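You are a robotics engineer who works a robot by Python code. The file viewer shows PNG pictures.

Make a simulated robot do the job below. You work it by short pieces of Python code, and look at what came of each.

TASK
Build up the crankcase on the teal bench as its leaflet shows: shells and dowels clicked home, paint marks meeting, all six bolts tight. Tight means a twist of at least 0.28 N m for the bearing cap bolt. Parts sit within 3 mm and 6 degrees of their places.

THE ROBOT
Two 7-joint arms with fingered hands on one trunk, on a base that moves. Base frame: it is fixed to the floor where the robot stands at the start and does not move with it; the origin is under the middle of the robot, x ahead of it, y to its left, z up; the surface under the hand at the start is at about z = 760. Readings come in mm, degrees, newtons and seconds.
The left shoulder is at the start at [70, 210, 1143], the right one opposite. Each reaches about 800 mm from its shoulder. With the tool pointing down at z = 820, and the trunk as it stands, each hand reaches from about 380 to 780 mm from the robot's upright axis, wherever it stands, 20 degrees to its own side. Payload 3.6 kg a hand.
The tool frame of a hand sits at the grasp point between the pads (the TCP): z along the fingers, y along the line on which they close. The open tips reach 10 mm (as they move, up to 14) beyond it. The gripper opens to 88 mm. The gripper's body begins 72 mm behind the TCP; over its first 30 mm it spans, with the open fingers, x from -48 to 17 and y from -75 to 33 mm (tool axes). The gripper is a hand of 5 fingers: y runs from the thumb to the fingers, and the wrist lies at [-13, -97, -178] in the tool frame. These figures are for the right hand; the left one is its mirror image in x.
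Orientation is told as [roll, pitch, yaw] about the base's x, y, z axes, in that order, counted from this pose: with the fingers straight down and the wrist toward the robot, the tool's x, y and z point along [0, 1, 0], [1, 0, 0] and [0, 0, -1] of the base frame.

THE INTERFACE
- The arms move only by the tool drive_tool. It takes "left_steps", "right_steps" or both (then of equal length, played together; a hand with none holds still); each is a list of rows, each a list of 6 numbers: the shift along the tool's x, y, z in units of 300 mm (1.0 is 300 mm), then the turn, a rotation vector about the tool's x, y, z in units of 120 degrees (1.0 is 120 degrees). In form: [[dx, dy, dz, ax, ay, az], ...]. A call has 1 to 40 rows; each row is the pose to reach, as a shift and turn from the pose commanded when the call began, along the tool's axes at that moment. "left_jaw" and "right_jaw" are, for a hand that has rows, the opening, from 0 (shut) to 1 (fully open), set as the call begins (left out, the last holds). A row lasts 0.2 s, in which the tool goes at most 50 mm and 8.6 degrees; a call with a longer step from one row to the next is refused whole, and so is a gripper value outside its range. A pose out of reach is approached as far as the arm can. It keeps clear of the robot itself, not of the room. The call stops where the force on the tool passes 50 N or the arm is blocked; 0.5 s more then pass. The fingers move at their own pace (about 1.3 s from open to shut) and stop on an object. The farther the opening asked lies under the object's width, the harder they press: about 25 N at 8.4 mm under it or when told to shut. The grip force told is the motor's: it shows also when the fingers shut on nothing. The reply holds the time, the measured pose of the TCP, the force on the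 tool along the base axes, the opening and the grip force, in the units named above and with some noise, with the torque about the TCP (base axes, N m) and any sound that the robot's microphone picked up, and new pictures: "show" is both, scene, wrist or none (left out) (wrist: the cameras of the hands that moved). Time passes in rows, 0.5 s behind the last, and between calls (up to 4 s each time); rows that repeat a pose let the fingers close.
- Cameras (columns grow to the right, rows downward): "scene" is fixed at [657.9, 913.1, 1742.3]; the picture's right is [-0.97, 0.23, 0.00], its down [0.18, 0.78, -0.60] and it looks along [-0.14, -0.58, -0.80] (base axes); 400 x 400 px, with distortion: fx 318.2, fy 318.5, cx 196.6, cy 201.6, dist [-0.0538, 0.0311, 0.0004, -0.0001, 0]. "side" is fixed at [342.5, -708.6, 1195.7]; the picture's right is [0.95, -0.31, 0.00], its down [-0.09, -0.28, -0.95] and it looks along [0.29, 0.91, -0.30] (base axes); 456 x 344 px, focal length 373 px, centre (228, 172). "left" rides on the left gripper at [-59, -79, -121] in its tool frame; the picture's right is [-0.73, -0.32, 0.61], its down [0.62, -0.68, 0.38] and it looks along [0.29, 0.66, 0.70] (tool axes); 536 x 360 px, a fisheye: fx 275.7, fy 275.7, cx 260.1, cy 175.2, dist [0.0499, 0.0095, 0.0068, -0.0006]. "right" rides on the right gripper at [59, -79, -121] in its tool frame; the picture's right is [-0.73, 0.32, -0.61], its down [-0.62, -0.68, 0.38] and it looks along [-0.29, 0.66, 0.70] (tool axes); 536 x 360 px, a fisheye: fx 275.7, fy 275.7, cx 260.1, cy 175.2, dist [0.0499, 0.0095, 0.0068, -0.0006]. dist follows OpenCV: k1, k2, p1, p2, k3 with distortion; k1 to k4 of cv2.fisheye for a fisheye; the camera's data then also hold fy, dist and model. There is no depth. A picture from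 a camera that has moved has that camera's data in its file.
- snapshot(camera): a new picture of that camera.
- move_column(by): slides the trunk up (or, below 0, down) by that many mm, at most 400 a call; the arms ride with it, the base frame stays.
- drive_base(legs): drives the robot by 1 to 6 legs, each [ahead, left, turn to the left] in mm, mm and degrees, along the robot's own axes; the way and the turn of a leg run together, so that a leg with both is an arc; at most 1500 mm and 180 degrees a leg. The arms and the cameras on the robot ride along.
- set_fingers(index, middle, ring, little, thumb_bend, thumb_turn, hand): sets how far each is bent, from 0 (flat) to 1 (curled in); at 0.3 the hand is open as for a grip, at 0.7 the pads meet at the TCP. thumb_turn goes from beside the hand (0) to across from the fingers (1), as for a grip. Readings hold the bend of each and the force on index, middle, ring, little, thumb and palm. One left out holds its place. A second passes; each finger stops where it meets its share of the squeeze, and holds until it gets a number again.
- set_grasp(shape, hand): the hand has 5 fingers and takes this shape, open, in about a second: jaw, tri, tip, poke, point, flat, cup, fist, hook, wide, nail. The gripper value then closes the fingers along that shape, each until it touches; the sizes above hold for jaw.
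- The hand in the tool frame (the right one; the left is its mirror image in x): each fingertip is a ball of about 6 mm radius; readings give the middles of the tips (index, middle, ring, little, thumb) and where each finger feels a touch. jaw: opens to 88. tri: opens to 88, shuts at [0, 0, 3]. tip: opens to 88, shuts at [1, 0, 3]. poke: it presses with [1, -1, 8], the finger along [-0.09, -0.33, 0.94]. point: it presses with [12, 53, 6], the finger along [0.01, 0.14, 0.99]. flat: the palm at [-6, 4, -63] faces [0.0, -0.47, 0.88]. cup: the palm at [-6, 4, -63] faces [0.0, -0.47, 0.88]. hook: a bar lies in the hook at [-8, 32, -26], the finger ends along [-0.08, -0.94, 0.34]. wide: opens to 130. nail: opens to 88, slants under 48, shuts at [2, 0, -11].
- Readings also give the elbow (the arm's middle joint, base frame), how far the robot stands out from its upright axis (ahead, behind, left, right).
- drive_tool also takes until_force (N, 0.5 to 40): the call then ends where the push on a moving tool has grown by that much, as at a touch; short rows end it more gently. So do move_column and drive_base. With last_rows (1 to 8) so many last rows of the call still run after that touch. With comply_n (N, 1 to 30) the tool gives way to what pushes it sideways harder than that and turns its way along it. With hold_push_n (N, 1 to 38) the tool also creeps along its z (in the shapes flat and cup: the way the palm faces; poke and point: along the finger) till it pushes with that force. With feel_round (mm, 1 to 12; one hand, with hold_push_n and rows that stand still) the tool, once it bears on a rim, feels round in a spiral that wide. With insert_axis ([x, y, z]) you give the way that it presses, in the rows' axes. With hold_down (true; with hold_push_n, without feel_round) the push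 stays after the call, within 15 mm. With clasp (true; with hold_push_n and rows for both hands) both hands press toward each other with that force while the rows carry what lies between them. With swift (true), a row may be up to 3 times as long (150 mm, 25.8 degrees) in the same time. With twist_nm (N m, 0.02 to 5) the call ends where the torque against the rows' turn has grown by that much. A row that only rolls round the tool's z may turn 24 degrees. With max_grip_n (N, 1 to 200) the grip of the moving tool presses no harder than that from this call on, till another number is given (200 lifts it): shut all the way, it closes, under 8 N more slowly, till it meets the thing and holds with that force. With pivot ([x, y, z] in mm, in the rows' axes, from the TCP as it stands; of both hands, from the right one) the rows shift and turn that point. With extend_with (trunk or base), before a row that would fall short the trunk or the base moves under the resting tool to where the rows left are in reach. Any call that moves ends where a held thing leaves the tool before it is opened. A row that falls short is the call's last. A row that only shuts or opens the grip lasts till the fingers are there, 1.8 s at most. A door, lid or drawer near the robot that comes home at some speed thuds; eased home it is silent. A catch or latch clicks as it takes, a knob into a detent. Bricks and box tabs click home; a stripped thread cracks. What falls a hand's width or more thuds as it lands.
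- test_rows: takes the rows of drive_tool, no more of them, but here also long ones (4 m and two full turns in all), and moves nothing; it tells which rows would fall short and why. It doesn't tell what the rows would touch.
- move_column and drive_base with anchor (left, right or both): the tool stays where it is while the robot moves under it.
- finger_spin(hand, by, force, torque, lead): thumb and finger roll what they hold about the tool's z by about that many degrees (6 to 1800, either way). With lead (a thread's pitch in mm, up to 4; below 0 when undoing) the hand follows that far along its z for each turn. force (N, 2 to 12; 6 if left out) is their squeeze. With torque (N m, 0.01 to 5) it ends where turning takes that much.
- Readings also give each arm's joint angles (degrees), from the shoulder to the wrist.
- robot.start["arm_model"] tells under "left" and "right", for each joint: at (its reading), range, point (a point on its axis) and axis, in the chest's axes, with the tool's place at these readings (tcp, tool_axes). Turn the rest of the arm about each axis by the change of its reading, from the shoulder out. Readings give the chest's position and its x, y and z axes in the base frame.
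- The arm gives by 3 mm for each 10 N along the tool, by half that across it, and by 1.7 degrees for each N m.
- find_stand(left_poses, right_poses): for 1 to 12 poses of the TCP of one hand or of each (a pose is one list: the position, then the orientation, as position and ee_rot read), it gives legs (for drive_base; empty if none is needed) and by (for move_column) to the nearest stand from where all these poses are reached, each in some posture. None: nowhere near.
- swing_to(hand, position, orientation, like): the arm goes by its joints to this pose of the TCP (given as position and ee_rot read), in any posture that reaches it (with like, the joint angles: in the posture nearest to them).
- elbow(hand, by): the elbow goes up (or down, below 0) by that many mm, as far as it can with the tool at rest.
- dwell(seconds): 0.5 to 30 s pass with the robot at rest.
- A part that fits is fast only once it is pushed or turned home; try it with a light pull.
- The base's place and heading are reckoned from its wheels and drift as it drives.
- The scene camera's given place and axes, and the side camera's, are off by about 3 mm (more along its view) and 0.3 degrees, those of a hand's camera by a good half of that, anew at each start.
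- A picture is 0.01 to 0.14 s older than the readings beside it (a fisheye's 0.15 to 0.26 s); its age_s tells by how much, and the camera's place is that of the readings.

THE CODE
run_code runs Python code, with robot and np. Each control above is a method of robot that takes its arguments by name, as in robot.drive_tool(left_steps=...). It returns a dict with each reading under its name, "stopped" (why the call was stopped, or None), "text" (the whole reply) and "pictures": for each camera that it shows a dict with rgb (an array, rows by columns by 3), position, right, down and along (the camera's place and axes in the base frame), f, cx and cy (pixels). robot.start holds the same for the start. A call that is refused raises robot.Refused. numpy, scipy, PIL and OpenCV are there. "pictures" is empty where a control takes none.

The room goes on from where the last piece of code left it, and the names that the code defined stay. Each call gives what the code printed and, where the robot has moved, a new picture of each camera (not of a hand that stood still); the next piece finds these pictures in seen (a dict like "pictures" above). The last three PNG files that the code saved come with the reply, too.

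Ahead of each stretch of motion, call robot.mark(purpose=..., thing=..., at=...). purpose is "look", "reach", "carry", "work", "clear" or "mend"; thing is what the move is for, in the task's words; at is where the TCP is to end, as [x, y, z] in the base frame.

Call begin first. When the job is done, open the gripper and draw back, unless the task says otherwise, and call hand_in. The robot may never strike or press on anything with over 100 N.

Request:
begin()

```text
The code runs in /workdir/runs/start0.
clock: 0.0
left_position: [428.2, 375.6, 1083.6]
left_ee_rot: [-0.1, 0.2, 0.0]
left_force: [0.3, 0.2, -0.1]
left_torque: [0.0, -0.02, -0.01]
left_gripper_width: 87.9
left_finger_force: 0.1
left_shape: jaw
left_bend: [0.3, 0.3, 0.3, 0.3, 0.3, 0.97]
left_finger forces: [0.1, 0.0, 0.0, 0.0, 0.0, 0.0]
left_fingertips: [[-4.2, 48.7, 0.5], [8.8, 49.6, 3.8], [22.2, 49.8, -0.1], [35.5, 47.9, -16.4], [-0.2, -49.9, 1.5]]
left_joint angles: [-13.9, 88.1, 39.6, 123.5, 82.6, -81.2, 32.7]
left_elbow: [95.5, 515.4, 1144.7]
right_position: [554.9, -78.2, 1097.7]
right_ee_rot: [0.1, 0.1, 0.0]
right_force: [0.1, 0.0, 0.0]
right_torque: [0.0, -0.01, -0.01]
right_gripper_width: 87.7
right_finger_force: 0.2
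right_shape: jaw
right_bend: [0.3, 0.3, 0.3, 0.3, 0.3, 0.97]
right_finger forces: [0.0, 0.0, 0.1, 0.0, 0.0, 0.1]
right_fingertips: [[5.0, 49.6, 1.6], [-9.0, 50.4, 2.8], [-22.9, 50.4, -0.1], [-35.4, 47.7, -15.4], [-0.3, -49.7, 0.5]]
right_joint angles: [112.2, 32.7, -93.9, 101.3, 75.2, -80.9, 70.2]
right_elbow: [327.0, -353.3, 1244.7]
trunk travel left (down, up): [-679.0, 261.0]
robot x, y, heading: [2.2, 0.5, -0.0]
stands out: [619.0, 267.0, 584.0, 413.0]
chest position: [2.8, 0.4, 1142.0]
chest axes: [[1.0, 0.0, -0.0024], [0.0, 1.0, -0.001], [0.0024, 0.001, 1.0]]
at 0 s; pictures: scene, right, left, side
```

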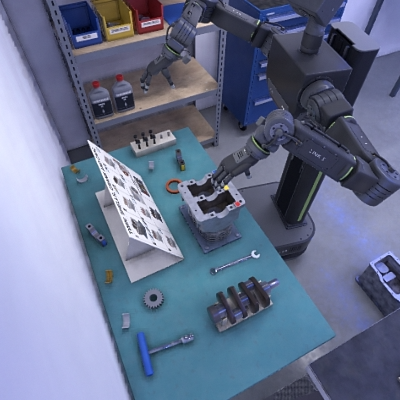

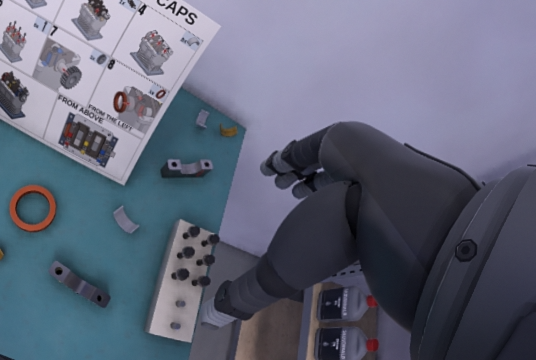

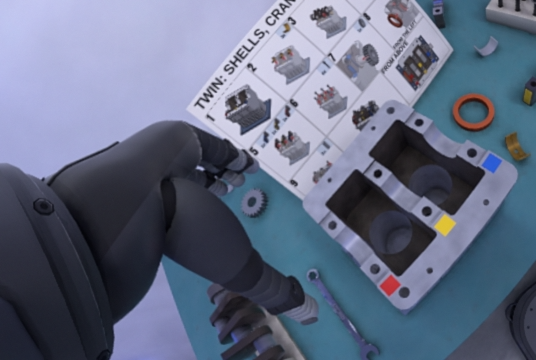

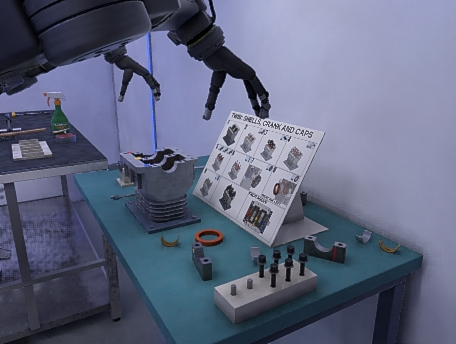

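```python
import numpy as np, cv2, os
from PIL import Image
print(os.getcwd())
st=robot.start
print([k for k in st.keys()])
for k,p in st['pictures'].items():
    print(k,{a:(b if a!='rgb' else b.shape) for a,b in p.items()})
def up(img,name,s=3,box=None):
    if box is not None:
        x0,y0,x1,y1=box; img=img[y0:y1,x0:x1]
    im=cv2.resize(img,None,fx=s,fy=s,interpolation=cv2.INTER_CUBIC)
    Image.fromarray(im).save(name)
up(st['pictures']['scene']['rgb'],'scene.png',4,(40,110,340,400))
up(st['pictures']['side']['rgb'],'side.png',4,(80,100,440,344))
up(st['pictures']['left']['rgb'],'left.png',3)
print(st['arm_model'])
```

```text
/workdir/runs/start0
['stopped', 'text', 'clock', 'left_position', 'left_ee_rot', 'left_force', 'left_torque', 'left_gripper_width', 'left_finger_force', 'left_shape', 'left_bend', 'left_finger forces', 'left_fingertips', 'left_joint angles', 'left_elbow', 'right_position', 'right_ee_rot', 'right_force', 'right_torque', 'right_gripper_width', 'right_finger_force', 'right_shape', 'right_bend', 'right_finger forces', 'right_fingertips', 'right_joint angles', 'right_elbow', 'trunk travel left (down, up)', 'robot x, y, heading', 'stands out', 'chest position', 'chest axes', 'pictures', 'arm_model']
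scene {'position': array([ 657.9,  913.1, 1742.3]), 'right': array([-0.9731,  0.2304,  0.    ]), 'down': array([ 0.185 ,  0.7815, -0.5958]), 'along': array([-0.1373, -0.5798, -0.8031]), 'f': 318.2, 'cx': 196.6, 'cy': 201.6, 'fy': 318.5, 'dist': array([-0.0538,  0.0311,  0.0004, -0.0001,  0.    ]), 'model': 'radial', 'age_s': 0.049, 'rgb': (400, 400, 3)}
right {'position': array([ 476.8,  -19.7, 1218.8]), 'right': array([ 0.3253, -0.7252,  0.6068]), 'down': array([-0.6814, -0.6247, -0.3814]), 'along': array([ 0.6556, -0.2895, -0.6974]), 'f': 275.7, 'cx': 260.1, 'cy': 175.2, 'fy': 275.7, 'dist': array([ 0.0499,  0.0095,  0.0068, -0.0006]), 'model': 'fisheye', 'age_s': 0.22, 'rgb': (360, 536, 3)}
left {'position': array([ 349.6,  317.1, 1203.6]), 'right': array([-0.3242, -0.7258, -0.6068]), 'down': array([-0.6813,  0.6242, -0.3826]), 'along': array([ 0.6563,  0.2894, -0.6968]), 'f': 275.7, 'cx': 260.1, 'cy': 175.2, 'fy': 275.7, 'dist': array([ 0.0499,  0.0095,  0.0068, -0.0006]), 'model': 'fisheye', 'age_s': 0.209, 'rgb': (360, 536, 3)}
side {'position': array([ 342.5, -708.6, 1195.7]), 'right': array([ 0.9522, -0.3055,  0.    ]), 'down': array([-0.0909, -0.2833, -0.9547]), 'along': array([ 0.2917,  0.9091, -0.2975]), 'f': 373.3, 'cx': 228.0, 'cy': 172.0, 'age_s': 0.042, 'rgb': (344, 456, 3)}
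{'left': {'at': [-13.89, 88.06, 39.56, 123.51, 82.6, -81.18, 32.7], 'range': [[-66.0, 170.0], [-23.0, 147.0], [-147.0, 147.0], [2.0, 144.0], [-164.0, 164.0], [-81.0, 81.0], [-172.0, 172.0]], 'point': [[67.3, 141.2, 0.5], [67.3, 209.1, 0.5], [66.6, 301.1, -2.4], [91.0, 516.3, 3.4], [175.7, 491.1, 45.1], [325.2, 385.3, 120.4], [358.4, 385.4, 76.6]], 'axis': [[0.0, -1.0, -0.001], [0.9713, 0.0003, -0.2378], [0.008, -0.9995, 0.0318], [0.4353, -0.0251, -0.8999], [-0.755, 0.5342, -0.3802], [-0.4302, -0.8412, -0.3277], [-0.6048, -0.0009, 0.7964]], 'slides': [False, False, False, False, False, False, False], 'tcp': [422.7, 372.9, -57.1], 'tool_axes': [[0.0, 1.0, 0.0012], [1.0, 0.0, 0.0037], [0.0037, 0.0012, -1.0]]}, 'right': {'at': [112.16, 32.73, -93.87, 101.3, 75.19, -80.91, 70.19], 'range': [[-66.0, 170.0], [-23.0, 147.0], [-147.0, 147.0], [2.0, 144.0], [-164.0, 164.0], [-81.0, 81.0], [-172.0, 172.0]], 'point': [[67.3, -143.6, 0.2], [67.3, -211.5, 0.1], [138.9, -261.3, 29.4], [321.3, -353.0, 102.0], [380.3, -277.1, 119.1], [452.0, -93.1, 134.6], [485.3, -93.1, 90.8]], 'axis': [[0.0, -1.0, -0.001], [0.3794, 0.001, -0.9252], [0.7784, -0.541, 0.3186], [-0.3447, 0.0558, 0.937], [0.362, 0.9289, 0.0778], [0.7492, -0.3396, 0.5686], [0.6049, 0.001, -0.7963]], 'slides': [False, False, False, False, False, False, False], 'tcp': [549.5, -80.3, -42.9], 'tool_axes': [[0.0, 1.0, 0.0013], [1.0, 0.0, 0.0038], [0.0038, 0.0013, -1.0]]}}
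at 0 s; pictures: scene.png, side.png, left.png
```

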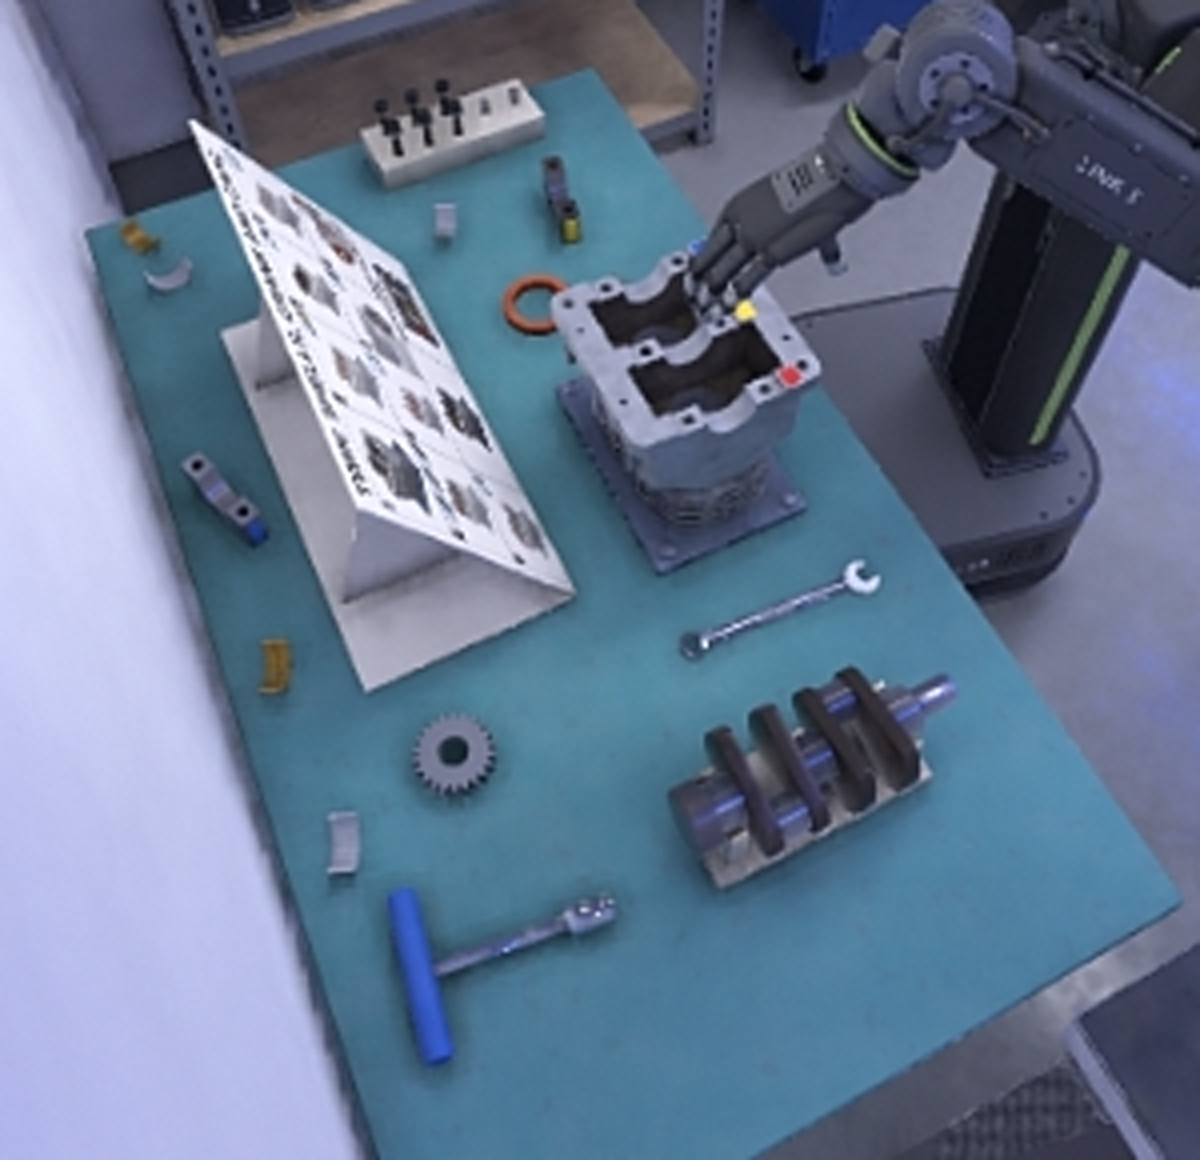

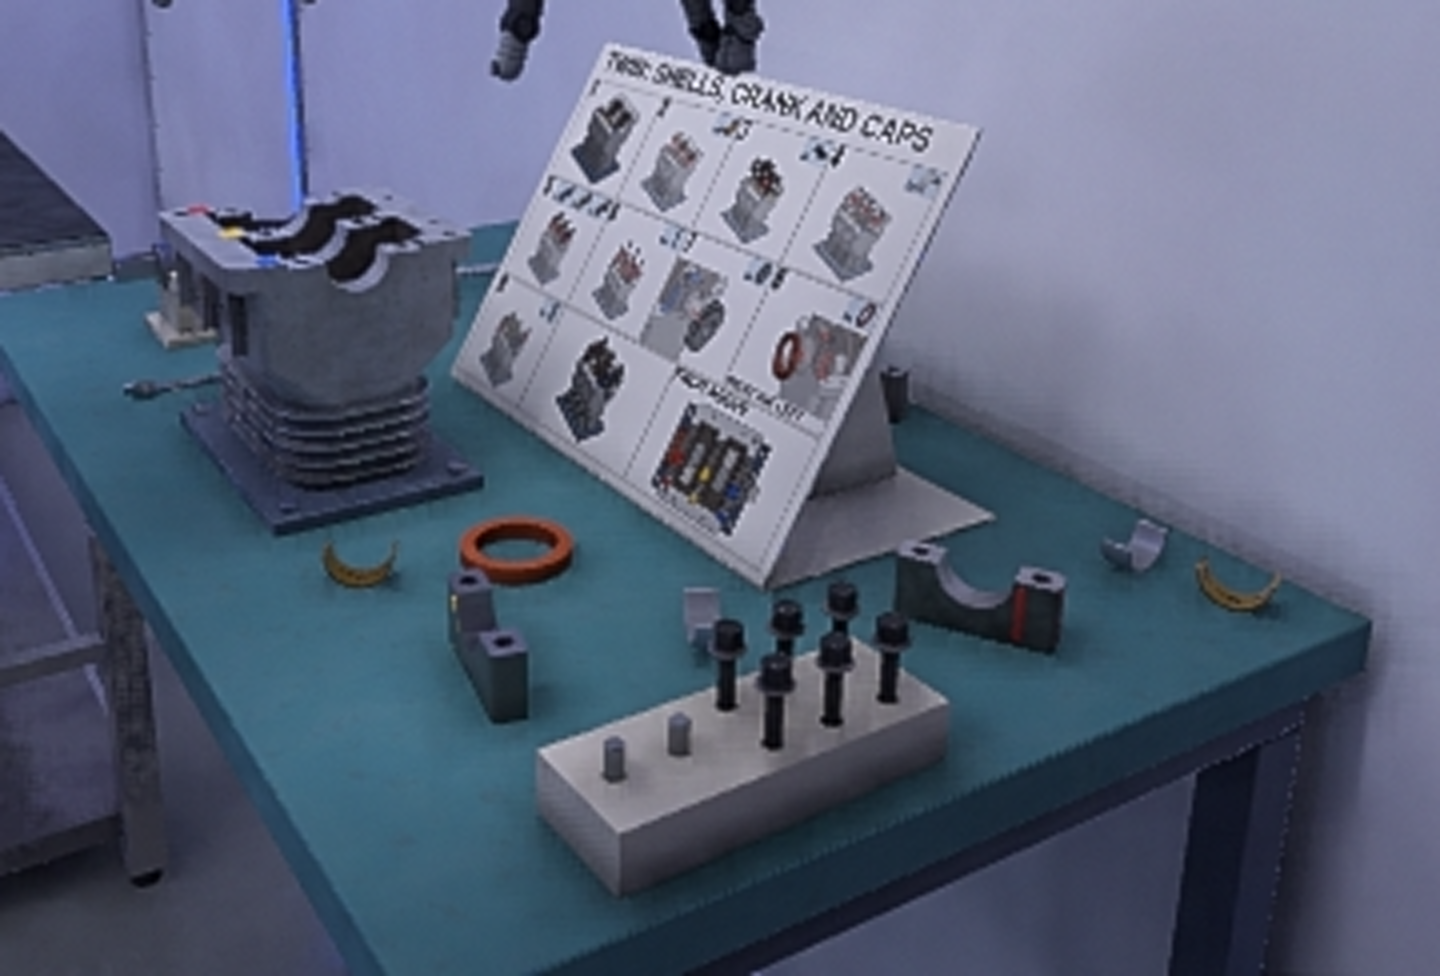

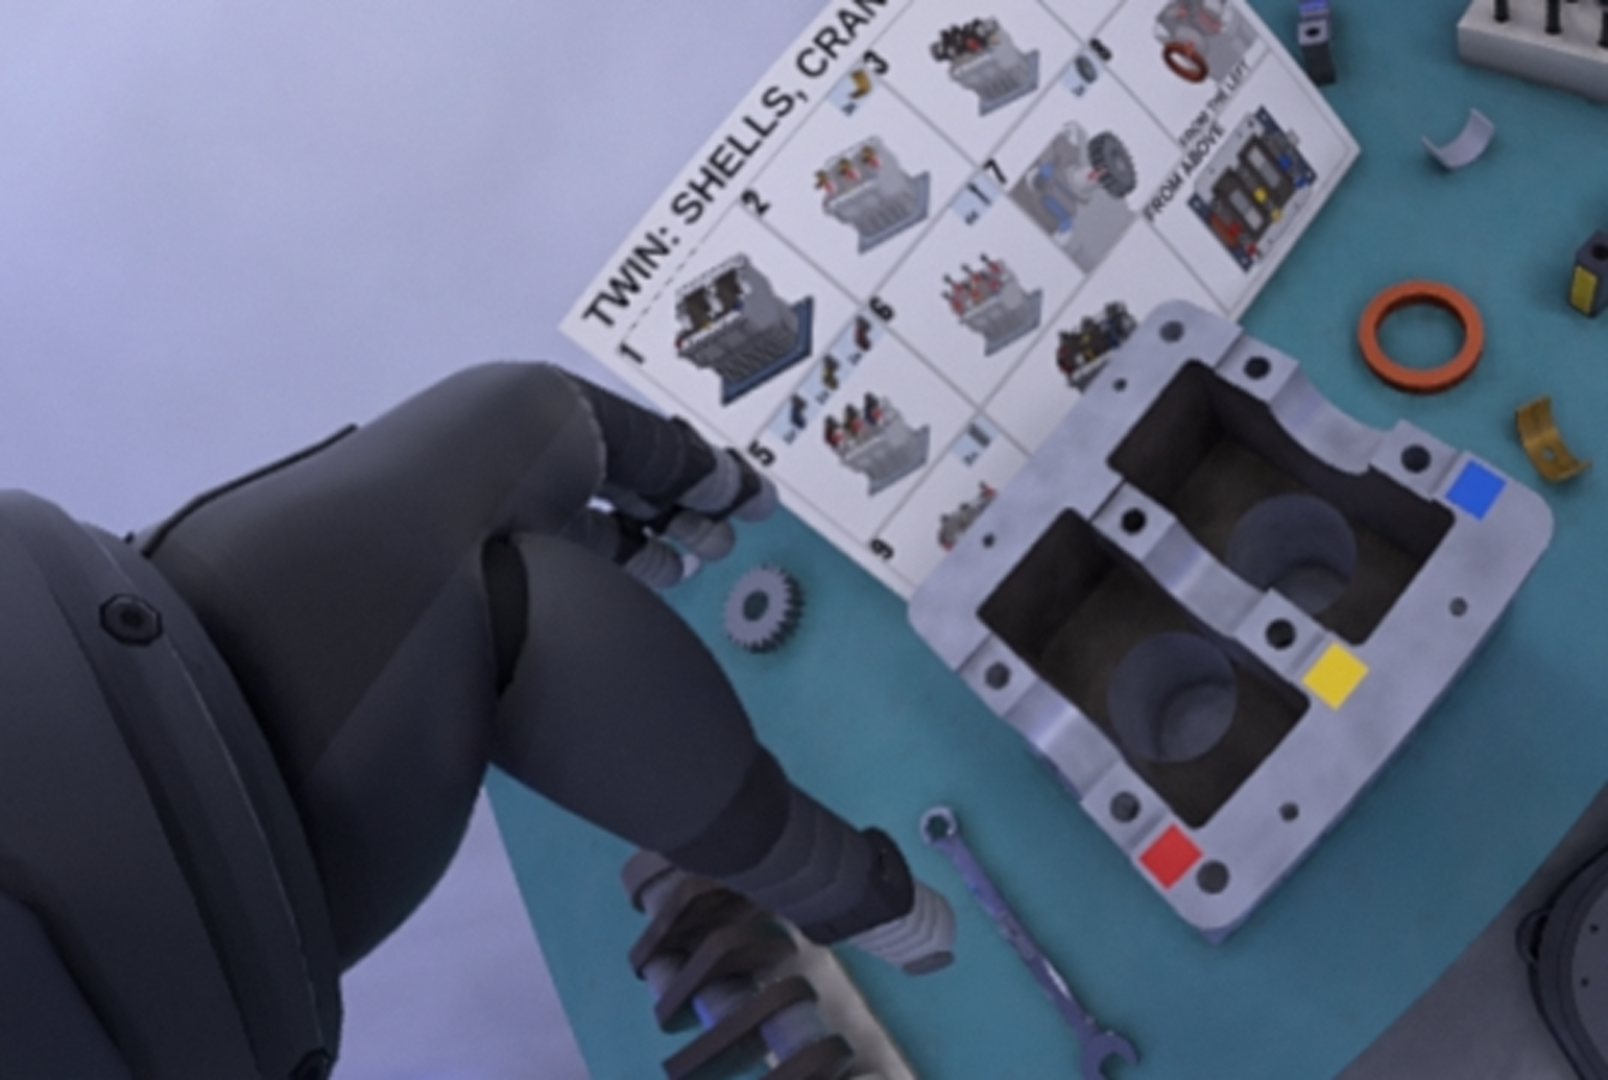

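```python
from scipy.spatial.transform import Rotation as Rot
def avg(cam,n=6):
    ps=[robot.snapshot(camera=cam)['pictures'][cam] for i in range(n)]
    p=dict(ps[-1]); p['rgb']=np.mean([q['rgb'].astype(float) for q in ps],0).round().astype(np.uint8)
    for k in ['position','right','down','along']:
        p[k]=np.mean([q[k] for q in ps],0)
    return p
r=robot.snapshot(camera='right'); print(r.keys()); print(r['text'])
P0={c:avg(c,8) for c in ['scene','side','left','right']}
def proj(p,X):
    X=np.atleast_2d(np.array(X,float))-p['position']
    x=X@p['right'];y=X@p['down'];z=X@p['along']
    f=p['f'];fy=p.get('fy',f)
    m=p.get('model')
    if m=='fisheye':
        r=np.hypot(x,y);th=np.arctan2(r,z);k=p['dist']
        td=th*(1+k[0]*th**2+k[1]*th**4+k[2]*th**6+k[3]*th**8)
        s=td/np.maximum(r,1e-9);a=x*s;b=y*s
    else:
        a=x/z;b=y/z
        if m=='radial':
            k1,k2,p1,p2,k3=p['dist'];r2=a*a+b*b;g=1+k1*r2+k2*r2*r2+k3*r2**3
            a,b=a*g+2*p1*a*b+p2*(r2+2*a*a),b*g+p1*(r2+2*b*b)+2*p2*a*b
    return np.stack([f*a+p['cx'],fy*b+p['cy']],-1)
def ray(p,uv):
    u,v=uv;f=p['f'];fy=p.get('fy',f);a=(u-p['cx'])/f;b=(v-p['cy'])/fy;m=p.get('model')
    if m=='fisheye':
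        td=np.hypot(a,b);th=td;k=p['dist']
        for i in range(30): th=td/(1+k[0]*th**2+k[1]*th**4+k[2]*th**6+k[3]*th**8)
        d=np.array([a/max(td,1e-9)*np.sin(th),b/max(td,1e-9)*np.sin(th),np.cos(th)])
    else:
        if m=='radial':
            k1,k2,p1,p2,k3=p['dist'];a0,b0=a,b
            for i in range(20):
                r2=a*a+b*b;g=1+k1*r2+k2*r2*r2+k3*r2**3
                a,b=(a0-2*p1*a*b-p2*(r2+2*a*a))/g,(b0-p1*(r2+2*b*b)-2*p2*a*b)/g
        d=np.array([a,b,1.])
    d=d[0]*p['right']+d[1]*p['down']+d[2]*p['along']
    return d/np.linalg.norm(d)
def onz(p,uv,z):
    d=ray(p,uv);return p['position']+d*(z-p['position'][2])/d[2]
def tri(obs):
    A=np.zeros((3,3));b=np.zeros(3)
    for p,uv in obs:
        d=ray(p,uv);M=np.eye(3)-np.outer(d,d);A+=M;b+=M@p['position']
    X=np.linalg.solve(A,b)
    return X,[np.round(proj(p,X)[0]-uv,1) for p,uv in obs]
def rect(p,o,ex,ey,w,h,s):
    # picture of plane o+ex*i+ey*j ; s px per mm
    I,J=np.meshgrid(np.arange(int(w*s))/s,np.arange(int(h*s))/s)
    X=np.array(o)+I.reshape(-1,1)*np.array(ex)+J.reshape(-1,1)*np.array(ey)
    uv=proj(p,X).reshape(I.shape+(2,)).astype(np.float32)
    return cv2.remap(p['rgb'],uv[...,0],uv[...,1],cv2.INTER_CUBIC)
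def save(im,name): Image.fromarray(im).save(name)
def crop(p,box,s,name,grid=True,gam=1.0):
    x0,y0,x1,y1=box
    im=p['rgb'][y0:y1,x0:x1]
    if gam!=1: im=(255*(im/255.)**gam).astype(np.uint8)
    im=cv2.resize(im,None,fx=s,fy=s,interpolation=cv2.INTER_CUBIC).copy()
    if grid:
        stp=10 if s>=5 else 20
        for x in range((x0//stp+1)*stp,x1,stp):
            X=int((x-x0+.5)*s); cv2.line(im,(X,0),(X,8),(255,255,0),1); cv2.putText(im,str(x),(X-12,20),0,0.38,(255,255,0),1)
        for y in range((y0//stp+1)*stp,y1,stp):
            Y=int((y-y0+.5)*s); cv2.line(im,(0,Y),(8,Y),(255,255,0),1); cv2.putText(im,str(y),(10,Y+4),0,0.38,(255,255,0),1)
    if name: save(im,name)
    return im
crop(P0['right'],(0,0,280,360),4,'a.png')
crop(P0['side'],(180,100,335,255),8,'b.png')
crop(P0['left'],(180,0,460,210),5,'c.png')
```

```text
dict_keys(['stopped', 'text', 'taken', 'pictures'])
taken
at 0 s; pictures: a.png, b.png, c.png
```

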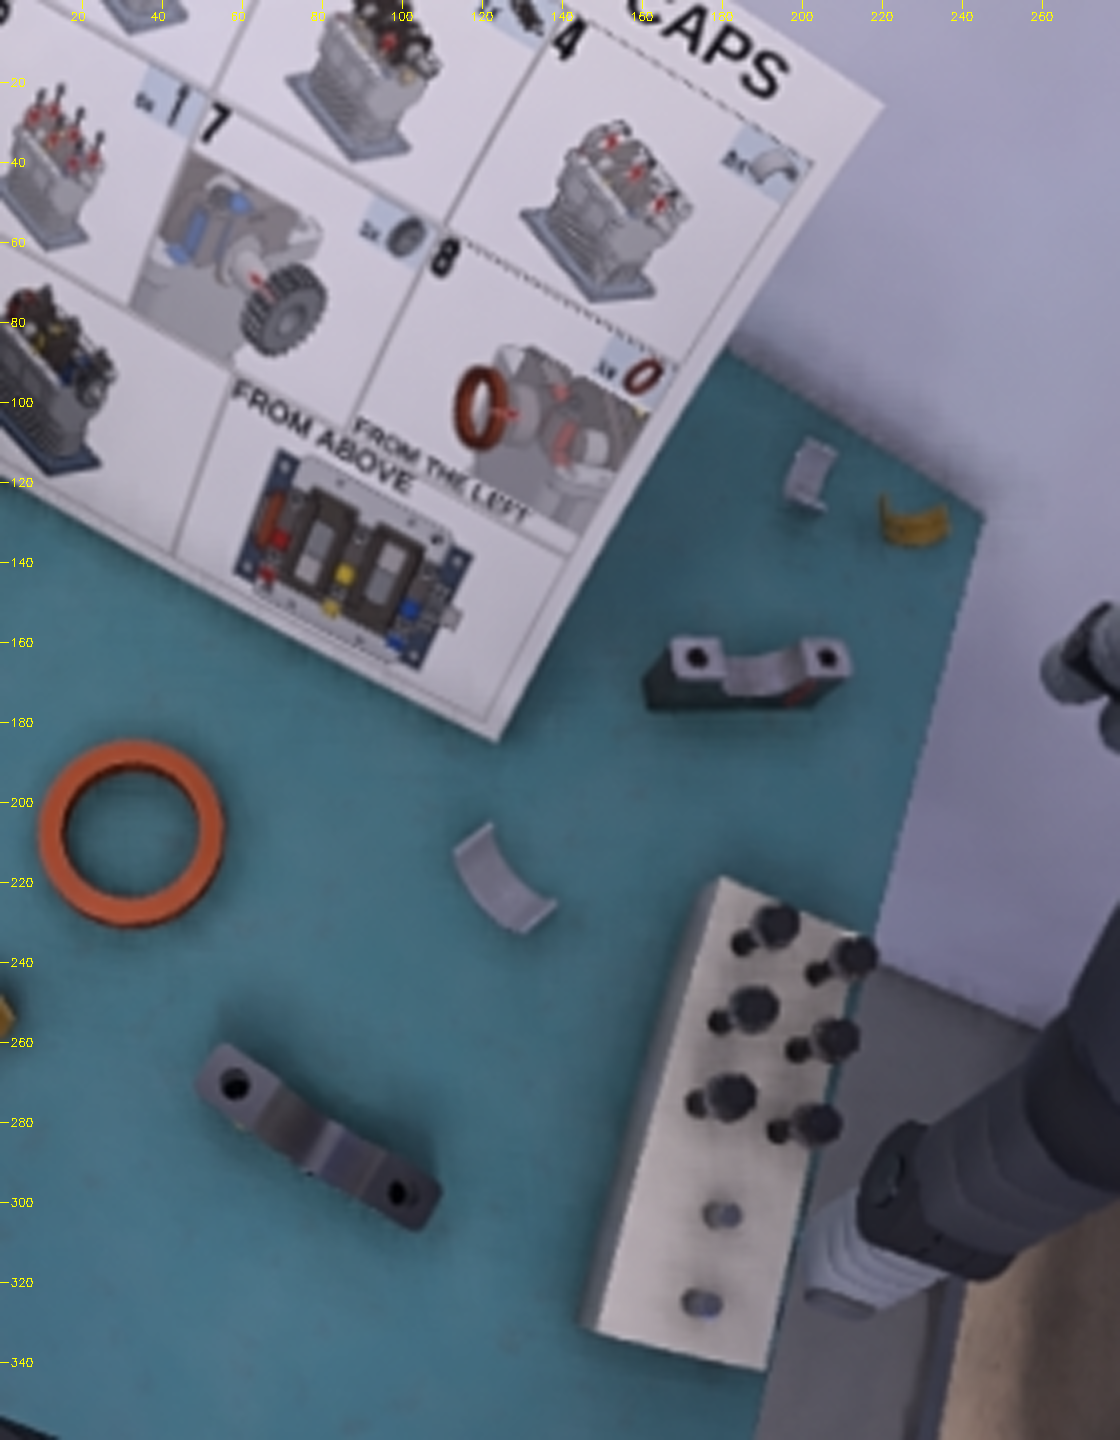

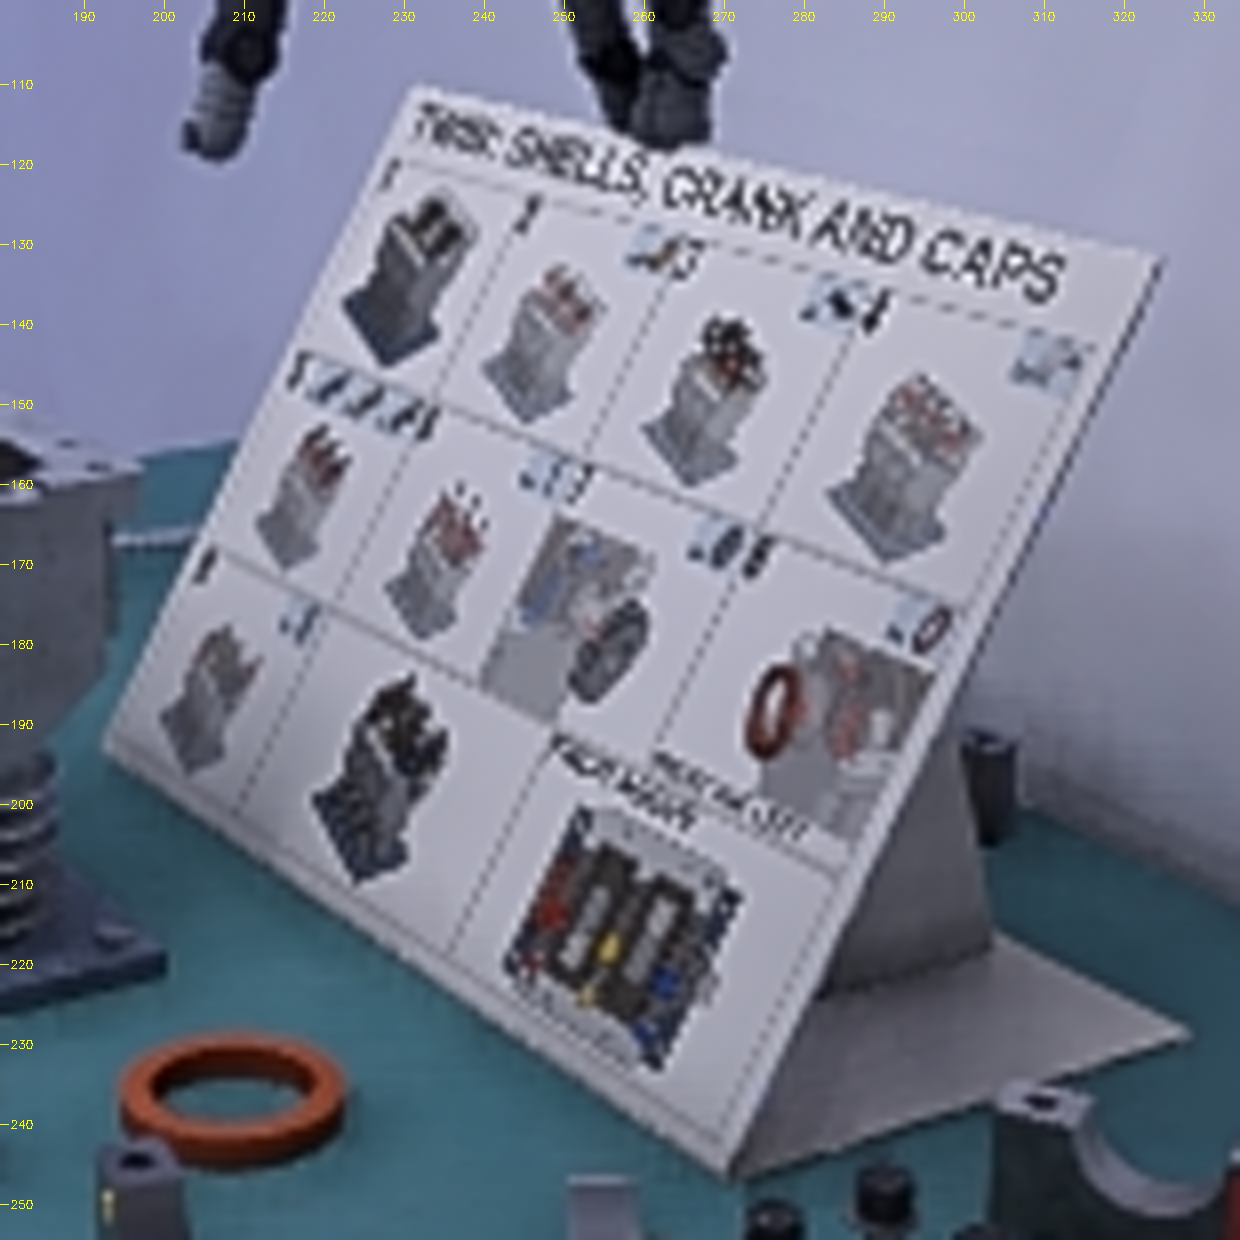

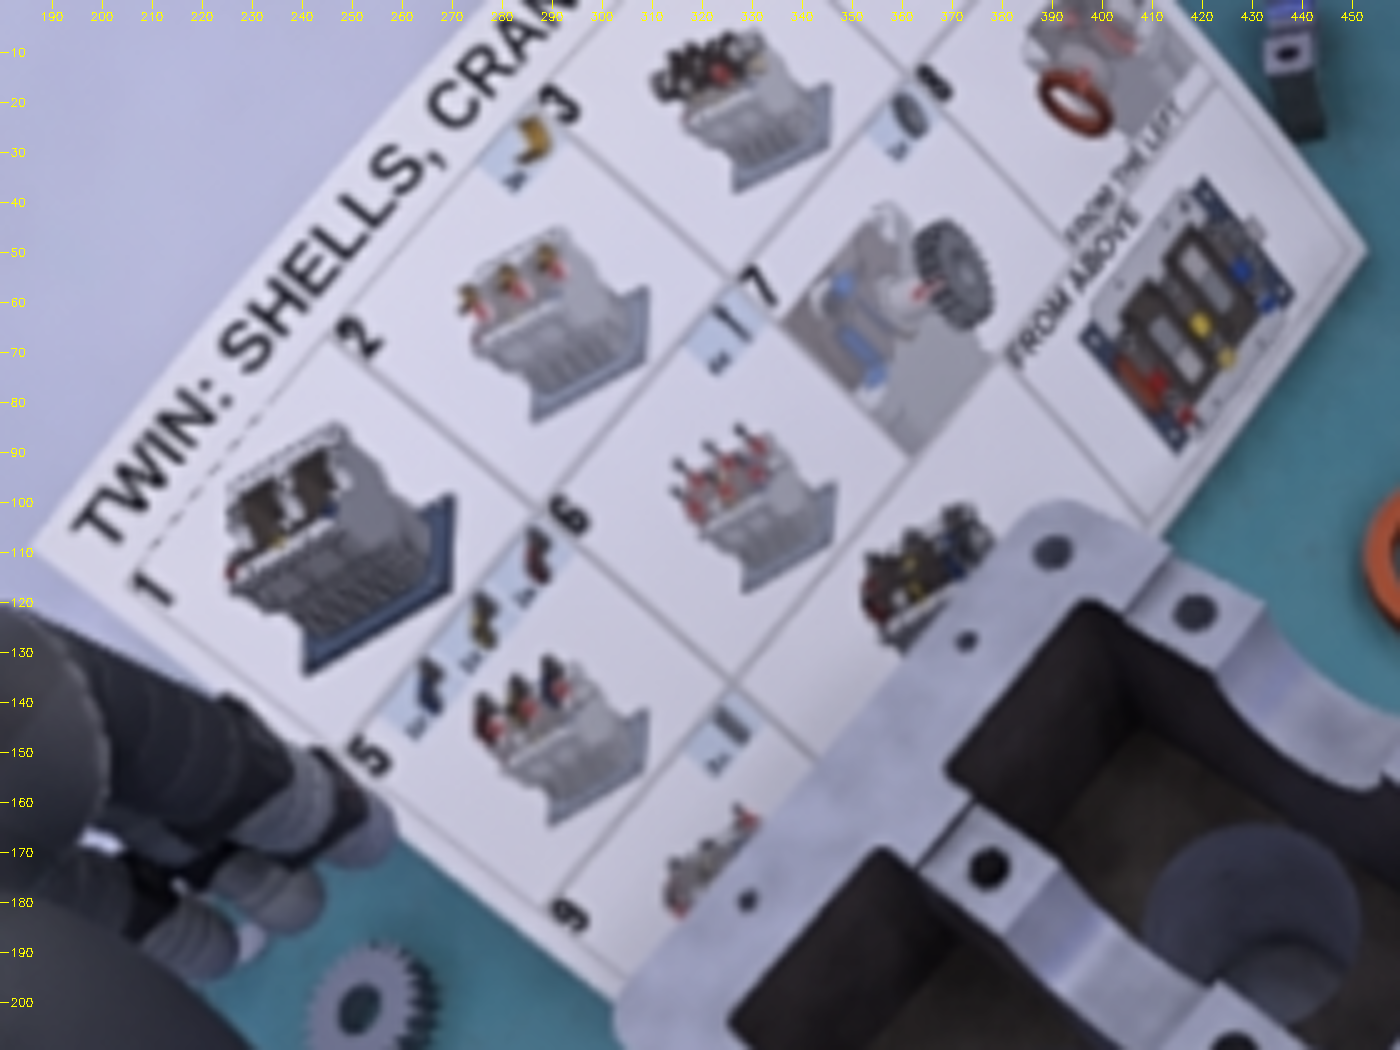

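```python
def top(p,xr,yr,z,s,name=None,step=50,gam=1.0):
    # image: up=+x, left=+y
    im=rect(p,[xr[1],yr[1],z],[0,-1,0],[-1,0,0],yr[1]-yr[0],xr[1]-xr[0],s).copy()
    if gam!=1: im=(255*(im/255.)**gam).astype(np.uint8)
    for y in range(int(np.ceil(yr[0]/step))*step,int(yr[1])+1,step):
        X=int((yr[1]-y)*s); cv2.line(im,(X,0),(X,10),(255,255,0),1); cv2.putText(im,str(y),(X-14,22),0,0.4,(255,255,0),1)
        for x in range(int(np.ceil(xr[0]/step))*step,int(xr[1])+1,step):
            cv2.circle(im,(X,int((xr[1]-x)*s)),1,(255,255,0),-1)
    for x in range(int(np.ceil(xr[0]/step))*step,int(xr[1])+1,step):
        Y=int((xr[1]-x)*s); cv2.line(im,(0,Y),(10,Y),(255,255,0),1); cv2.putText(im,str(x),(12,Y+4),0,0.4,(255,255,0),1)
    if name: save(im,name)
    return im
top(P0['scene'],(250,1000),(-350,850),760,1.3,'a.png')
top(P0['right'],(350,1000),(-350,200),760,1.8,'b.png')
top(P0['left'],(300,1000),(-200,800),760,1.5,'c.png')
```

```text
at 0 s; pictures: a.png, b.png, c.png
```

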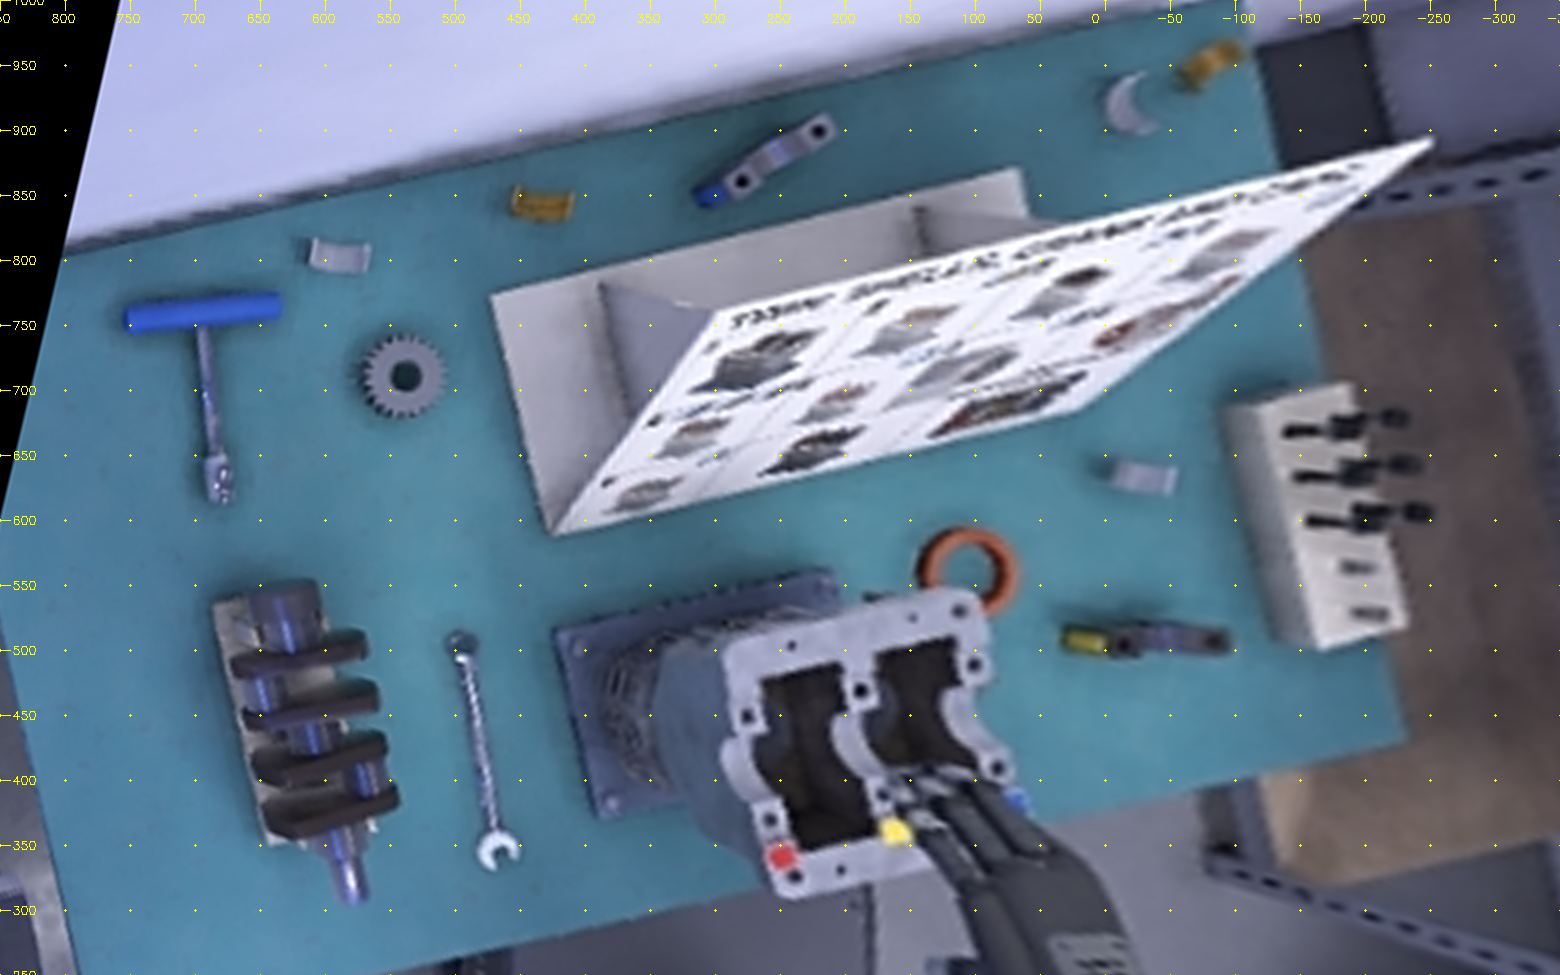

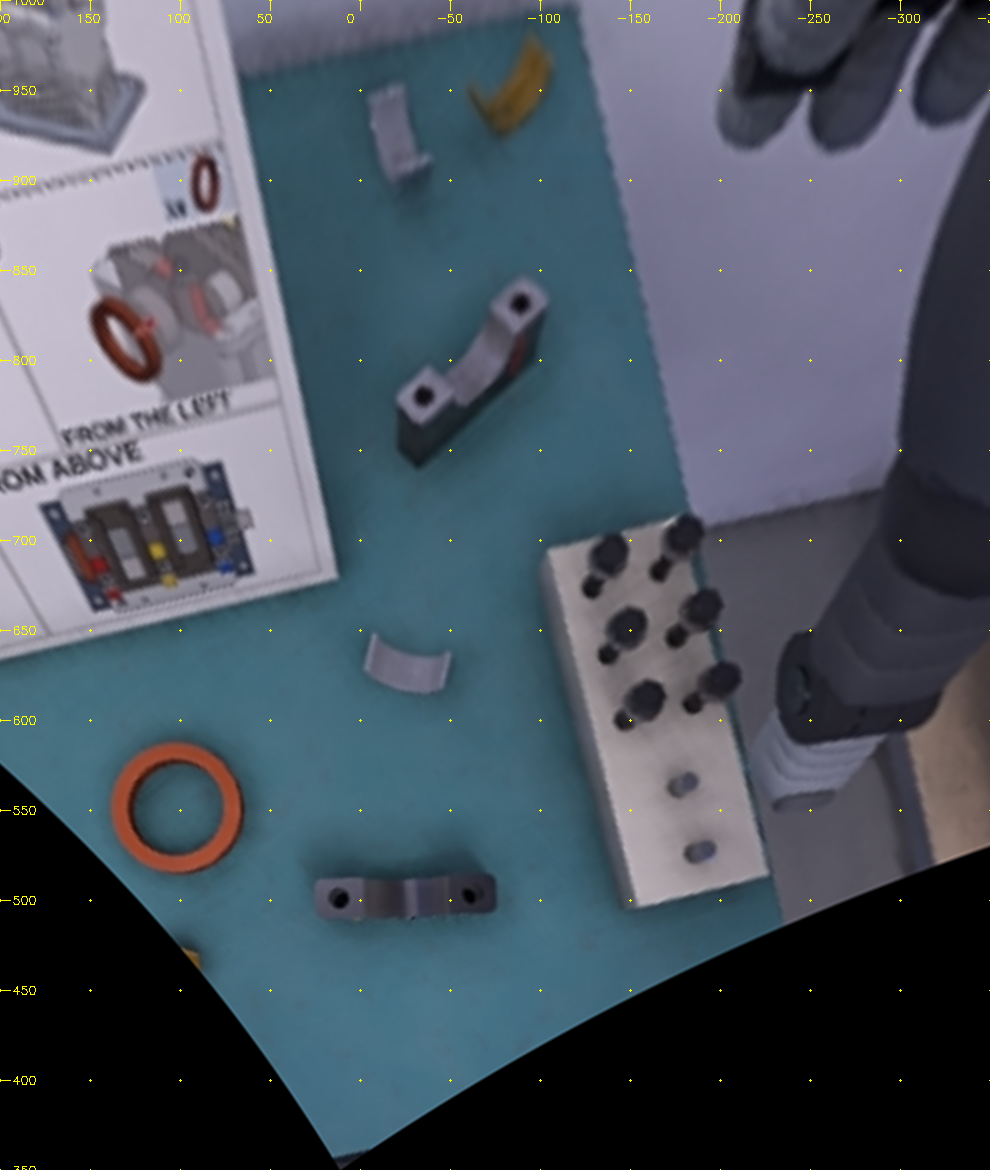

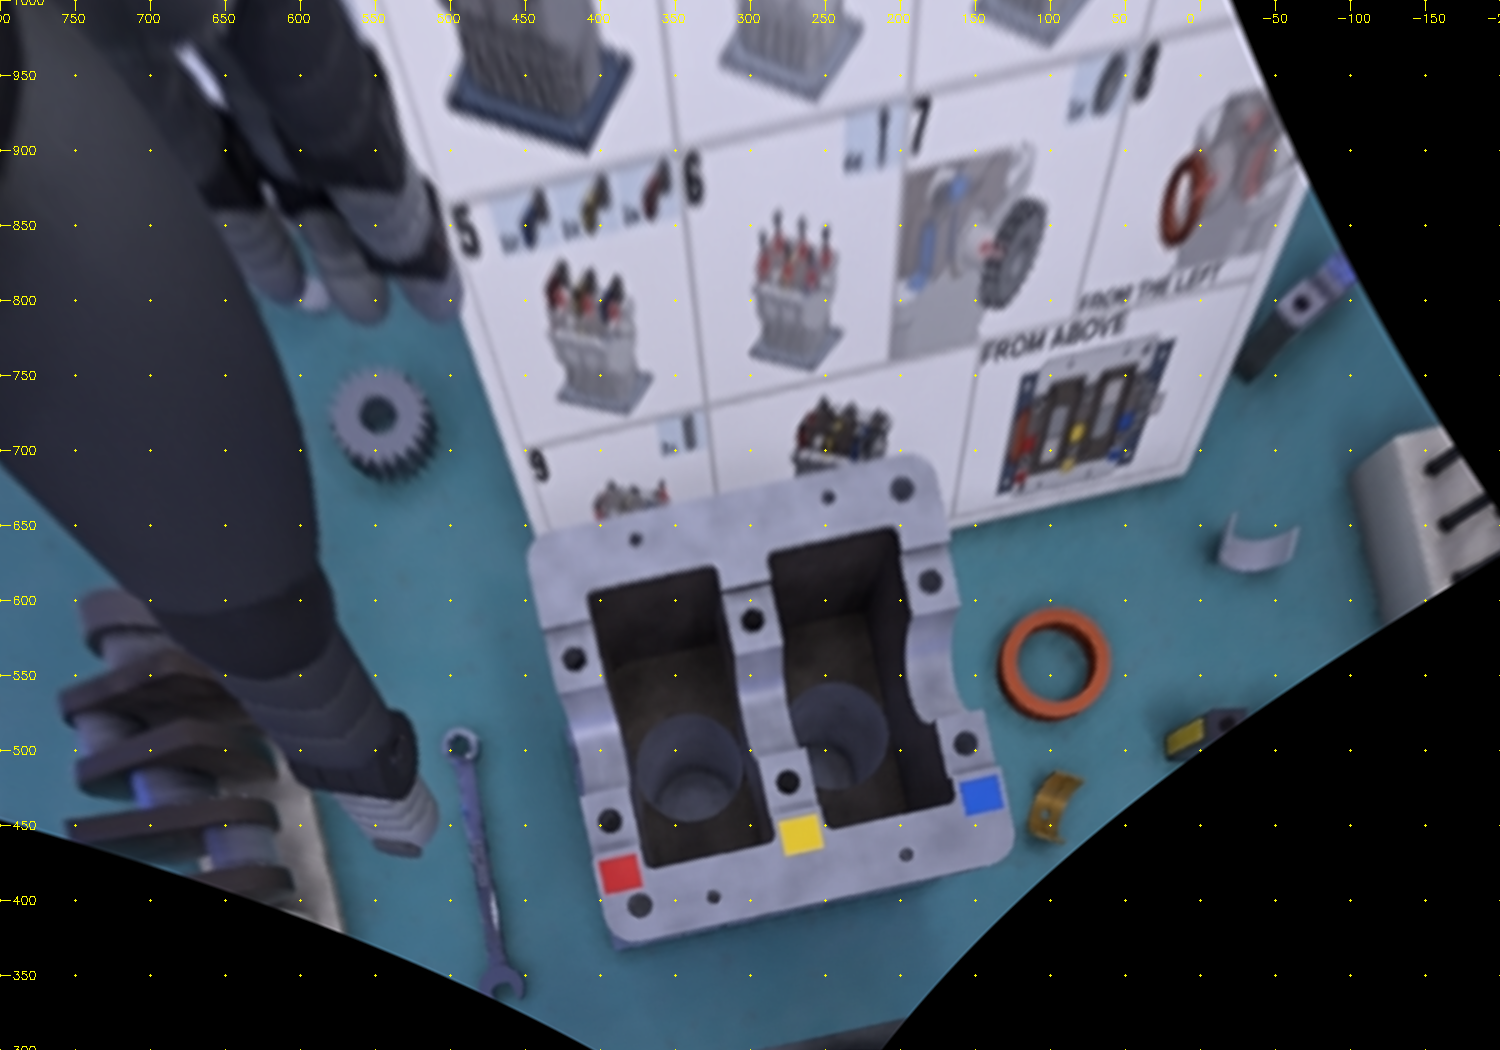

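```python
crop(P0['left'],(295,90,530,325),6,'a.png')
crop(P0['scene'],(170,160,255,255),12,'b.png')
crop(P0['side'],(110,135,215,240),10,'c.png')
```

```text
at 0 s; pictures: a.png, b.png, c.png
```

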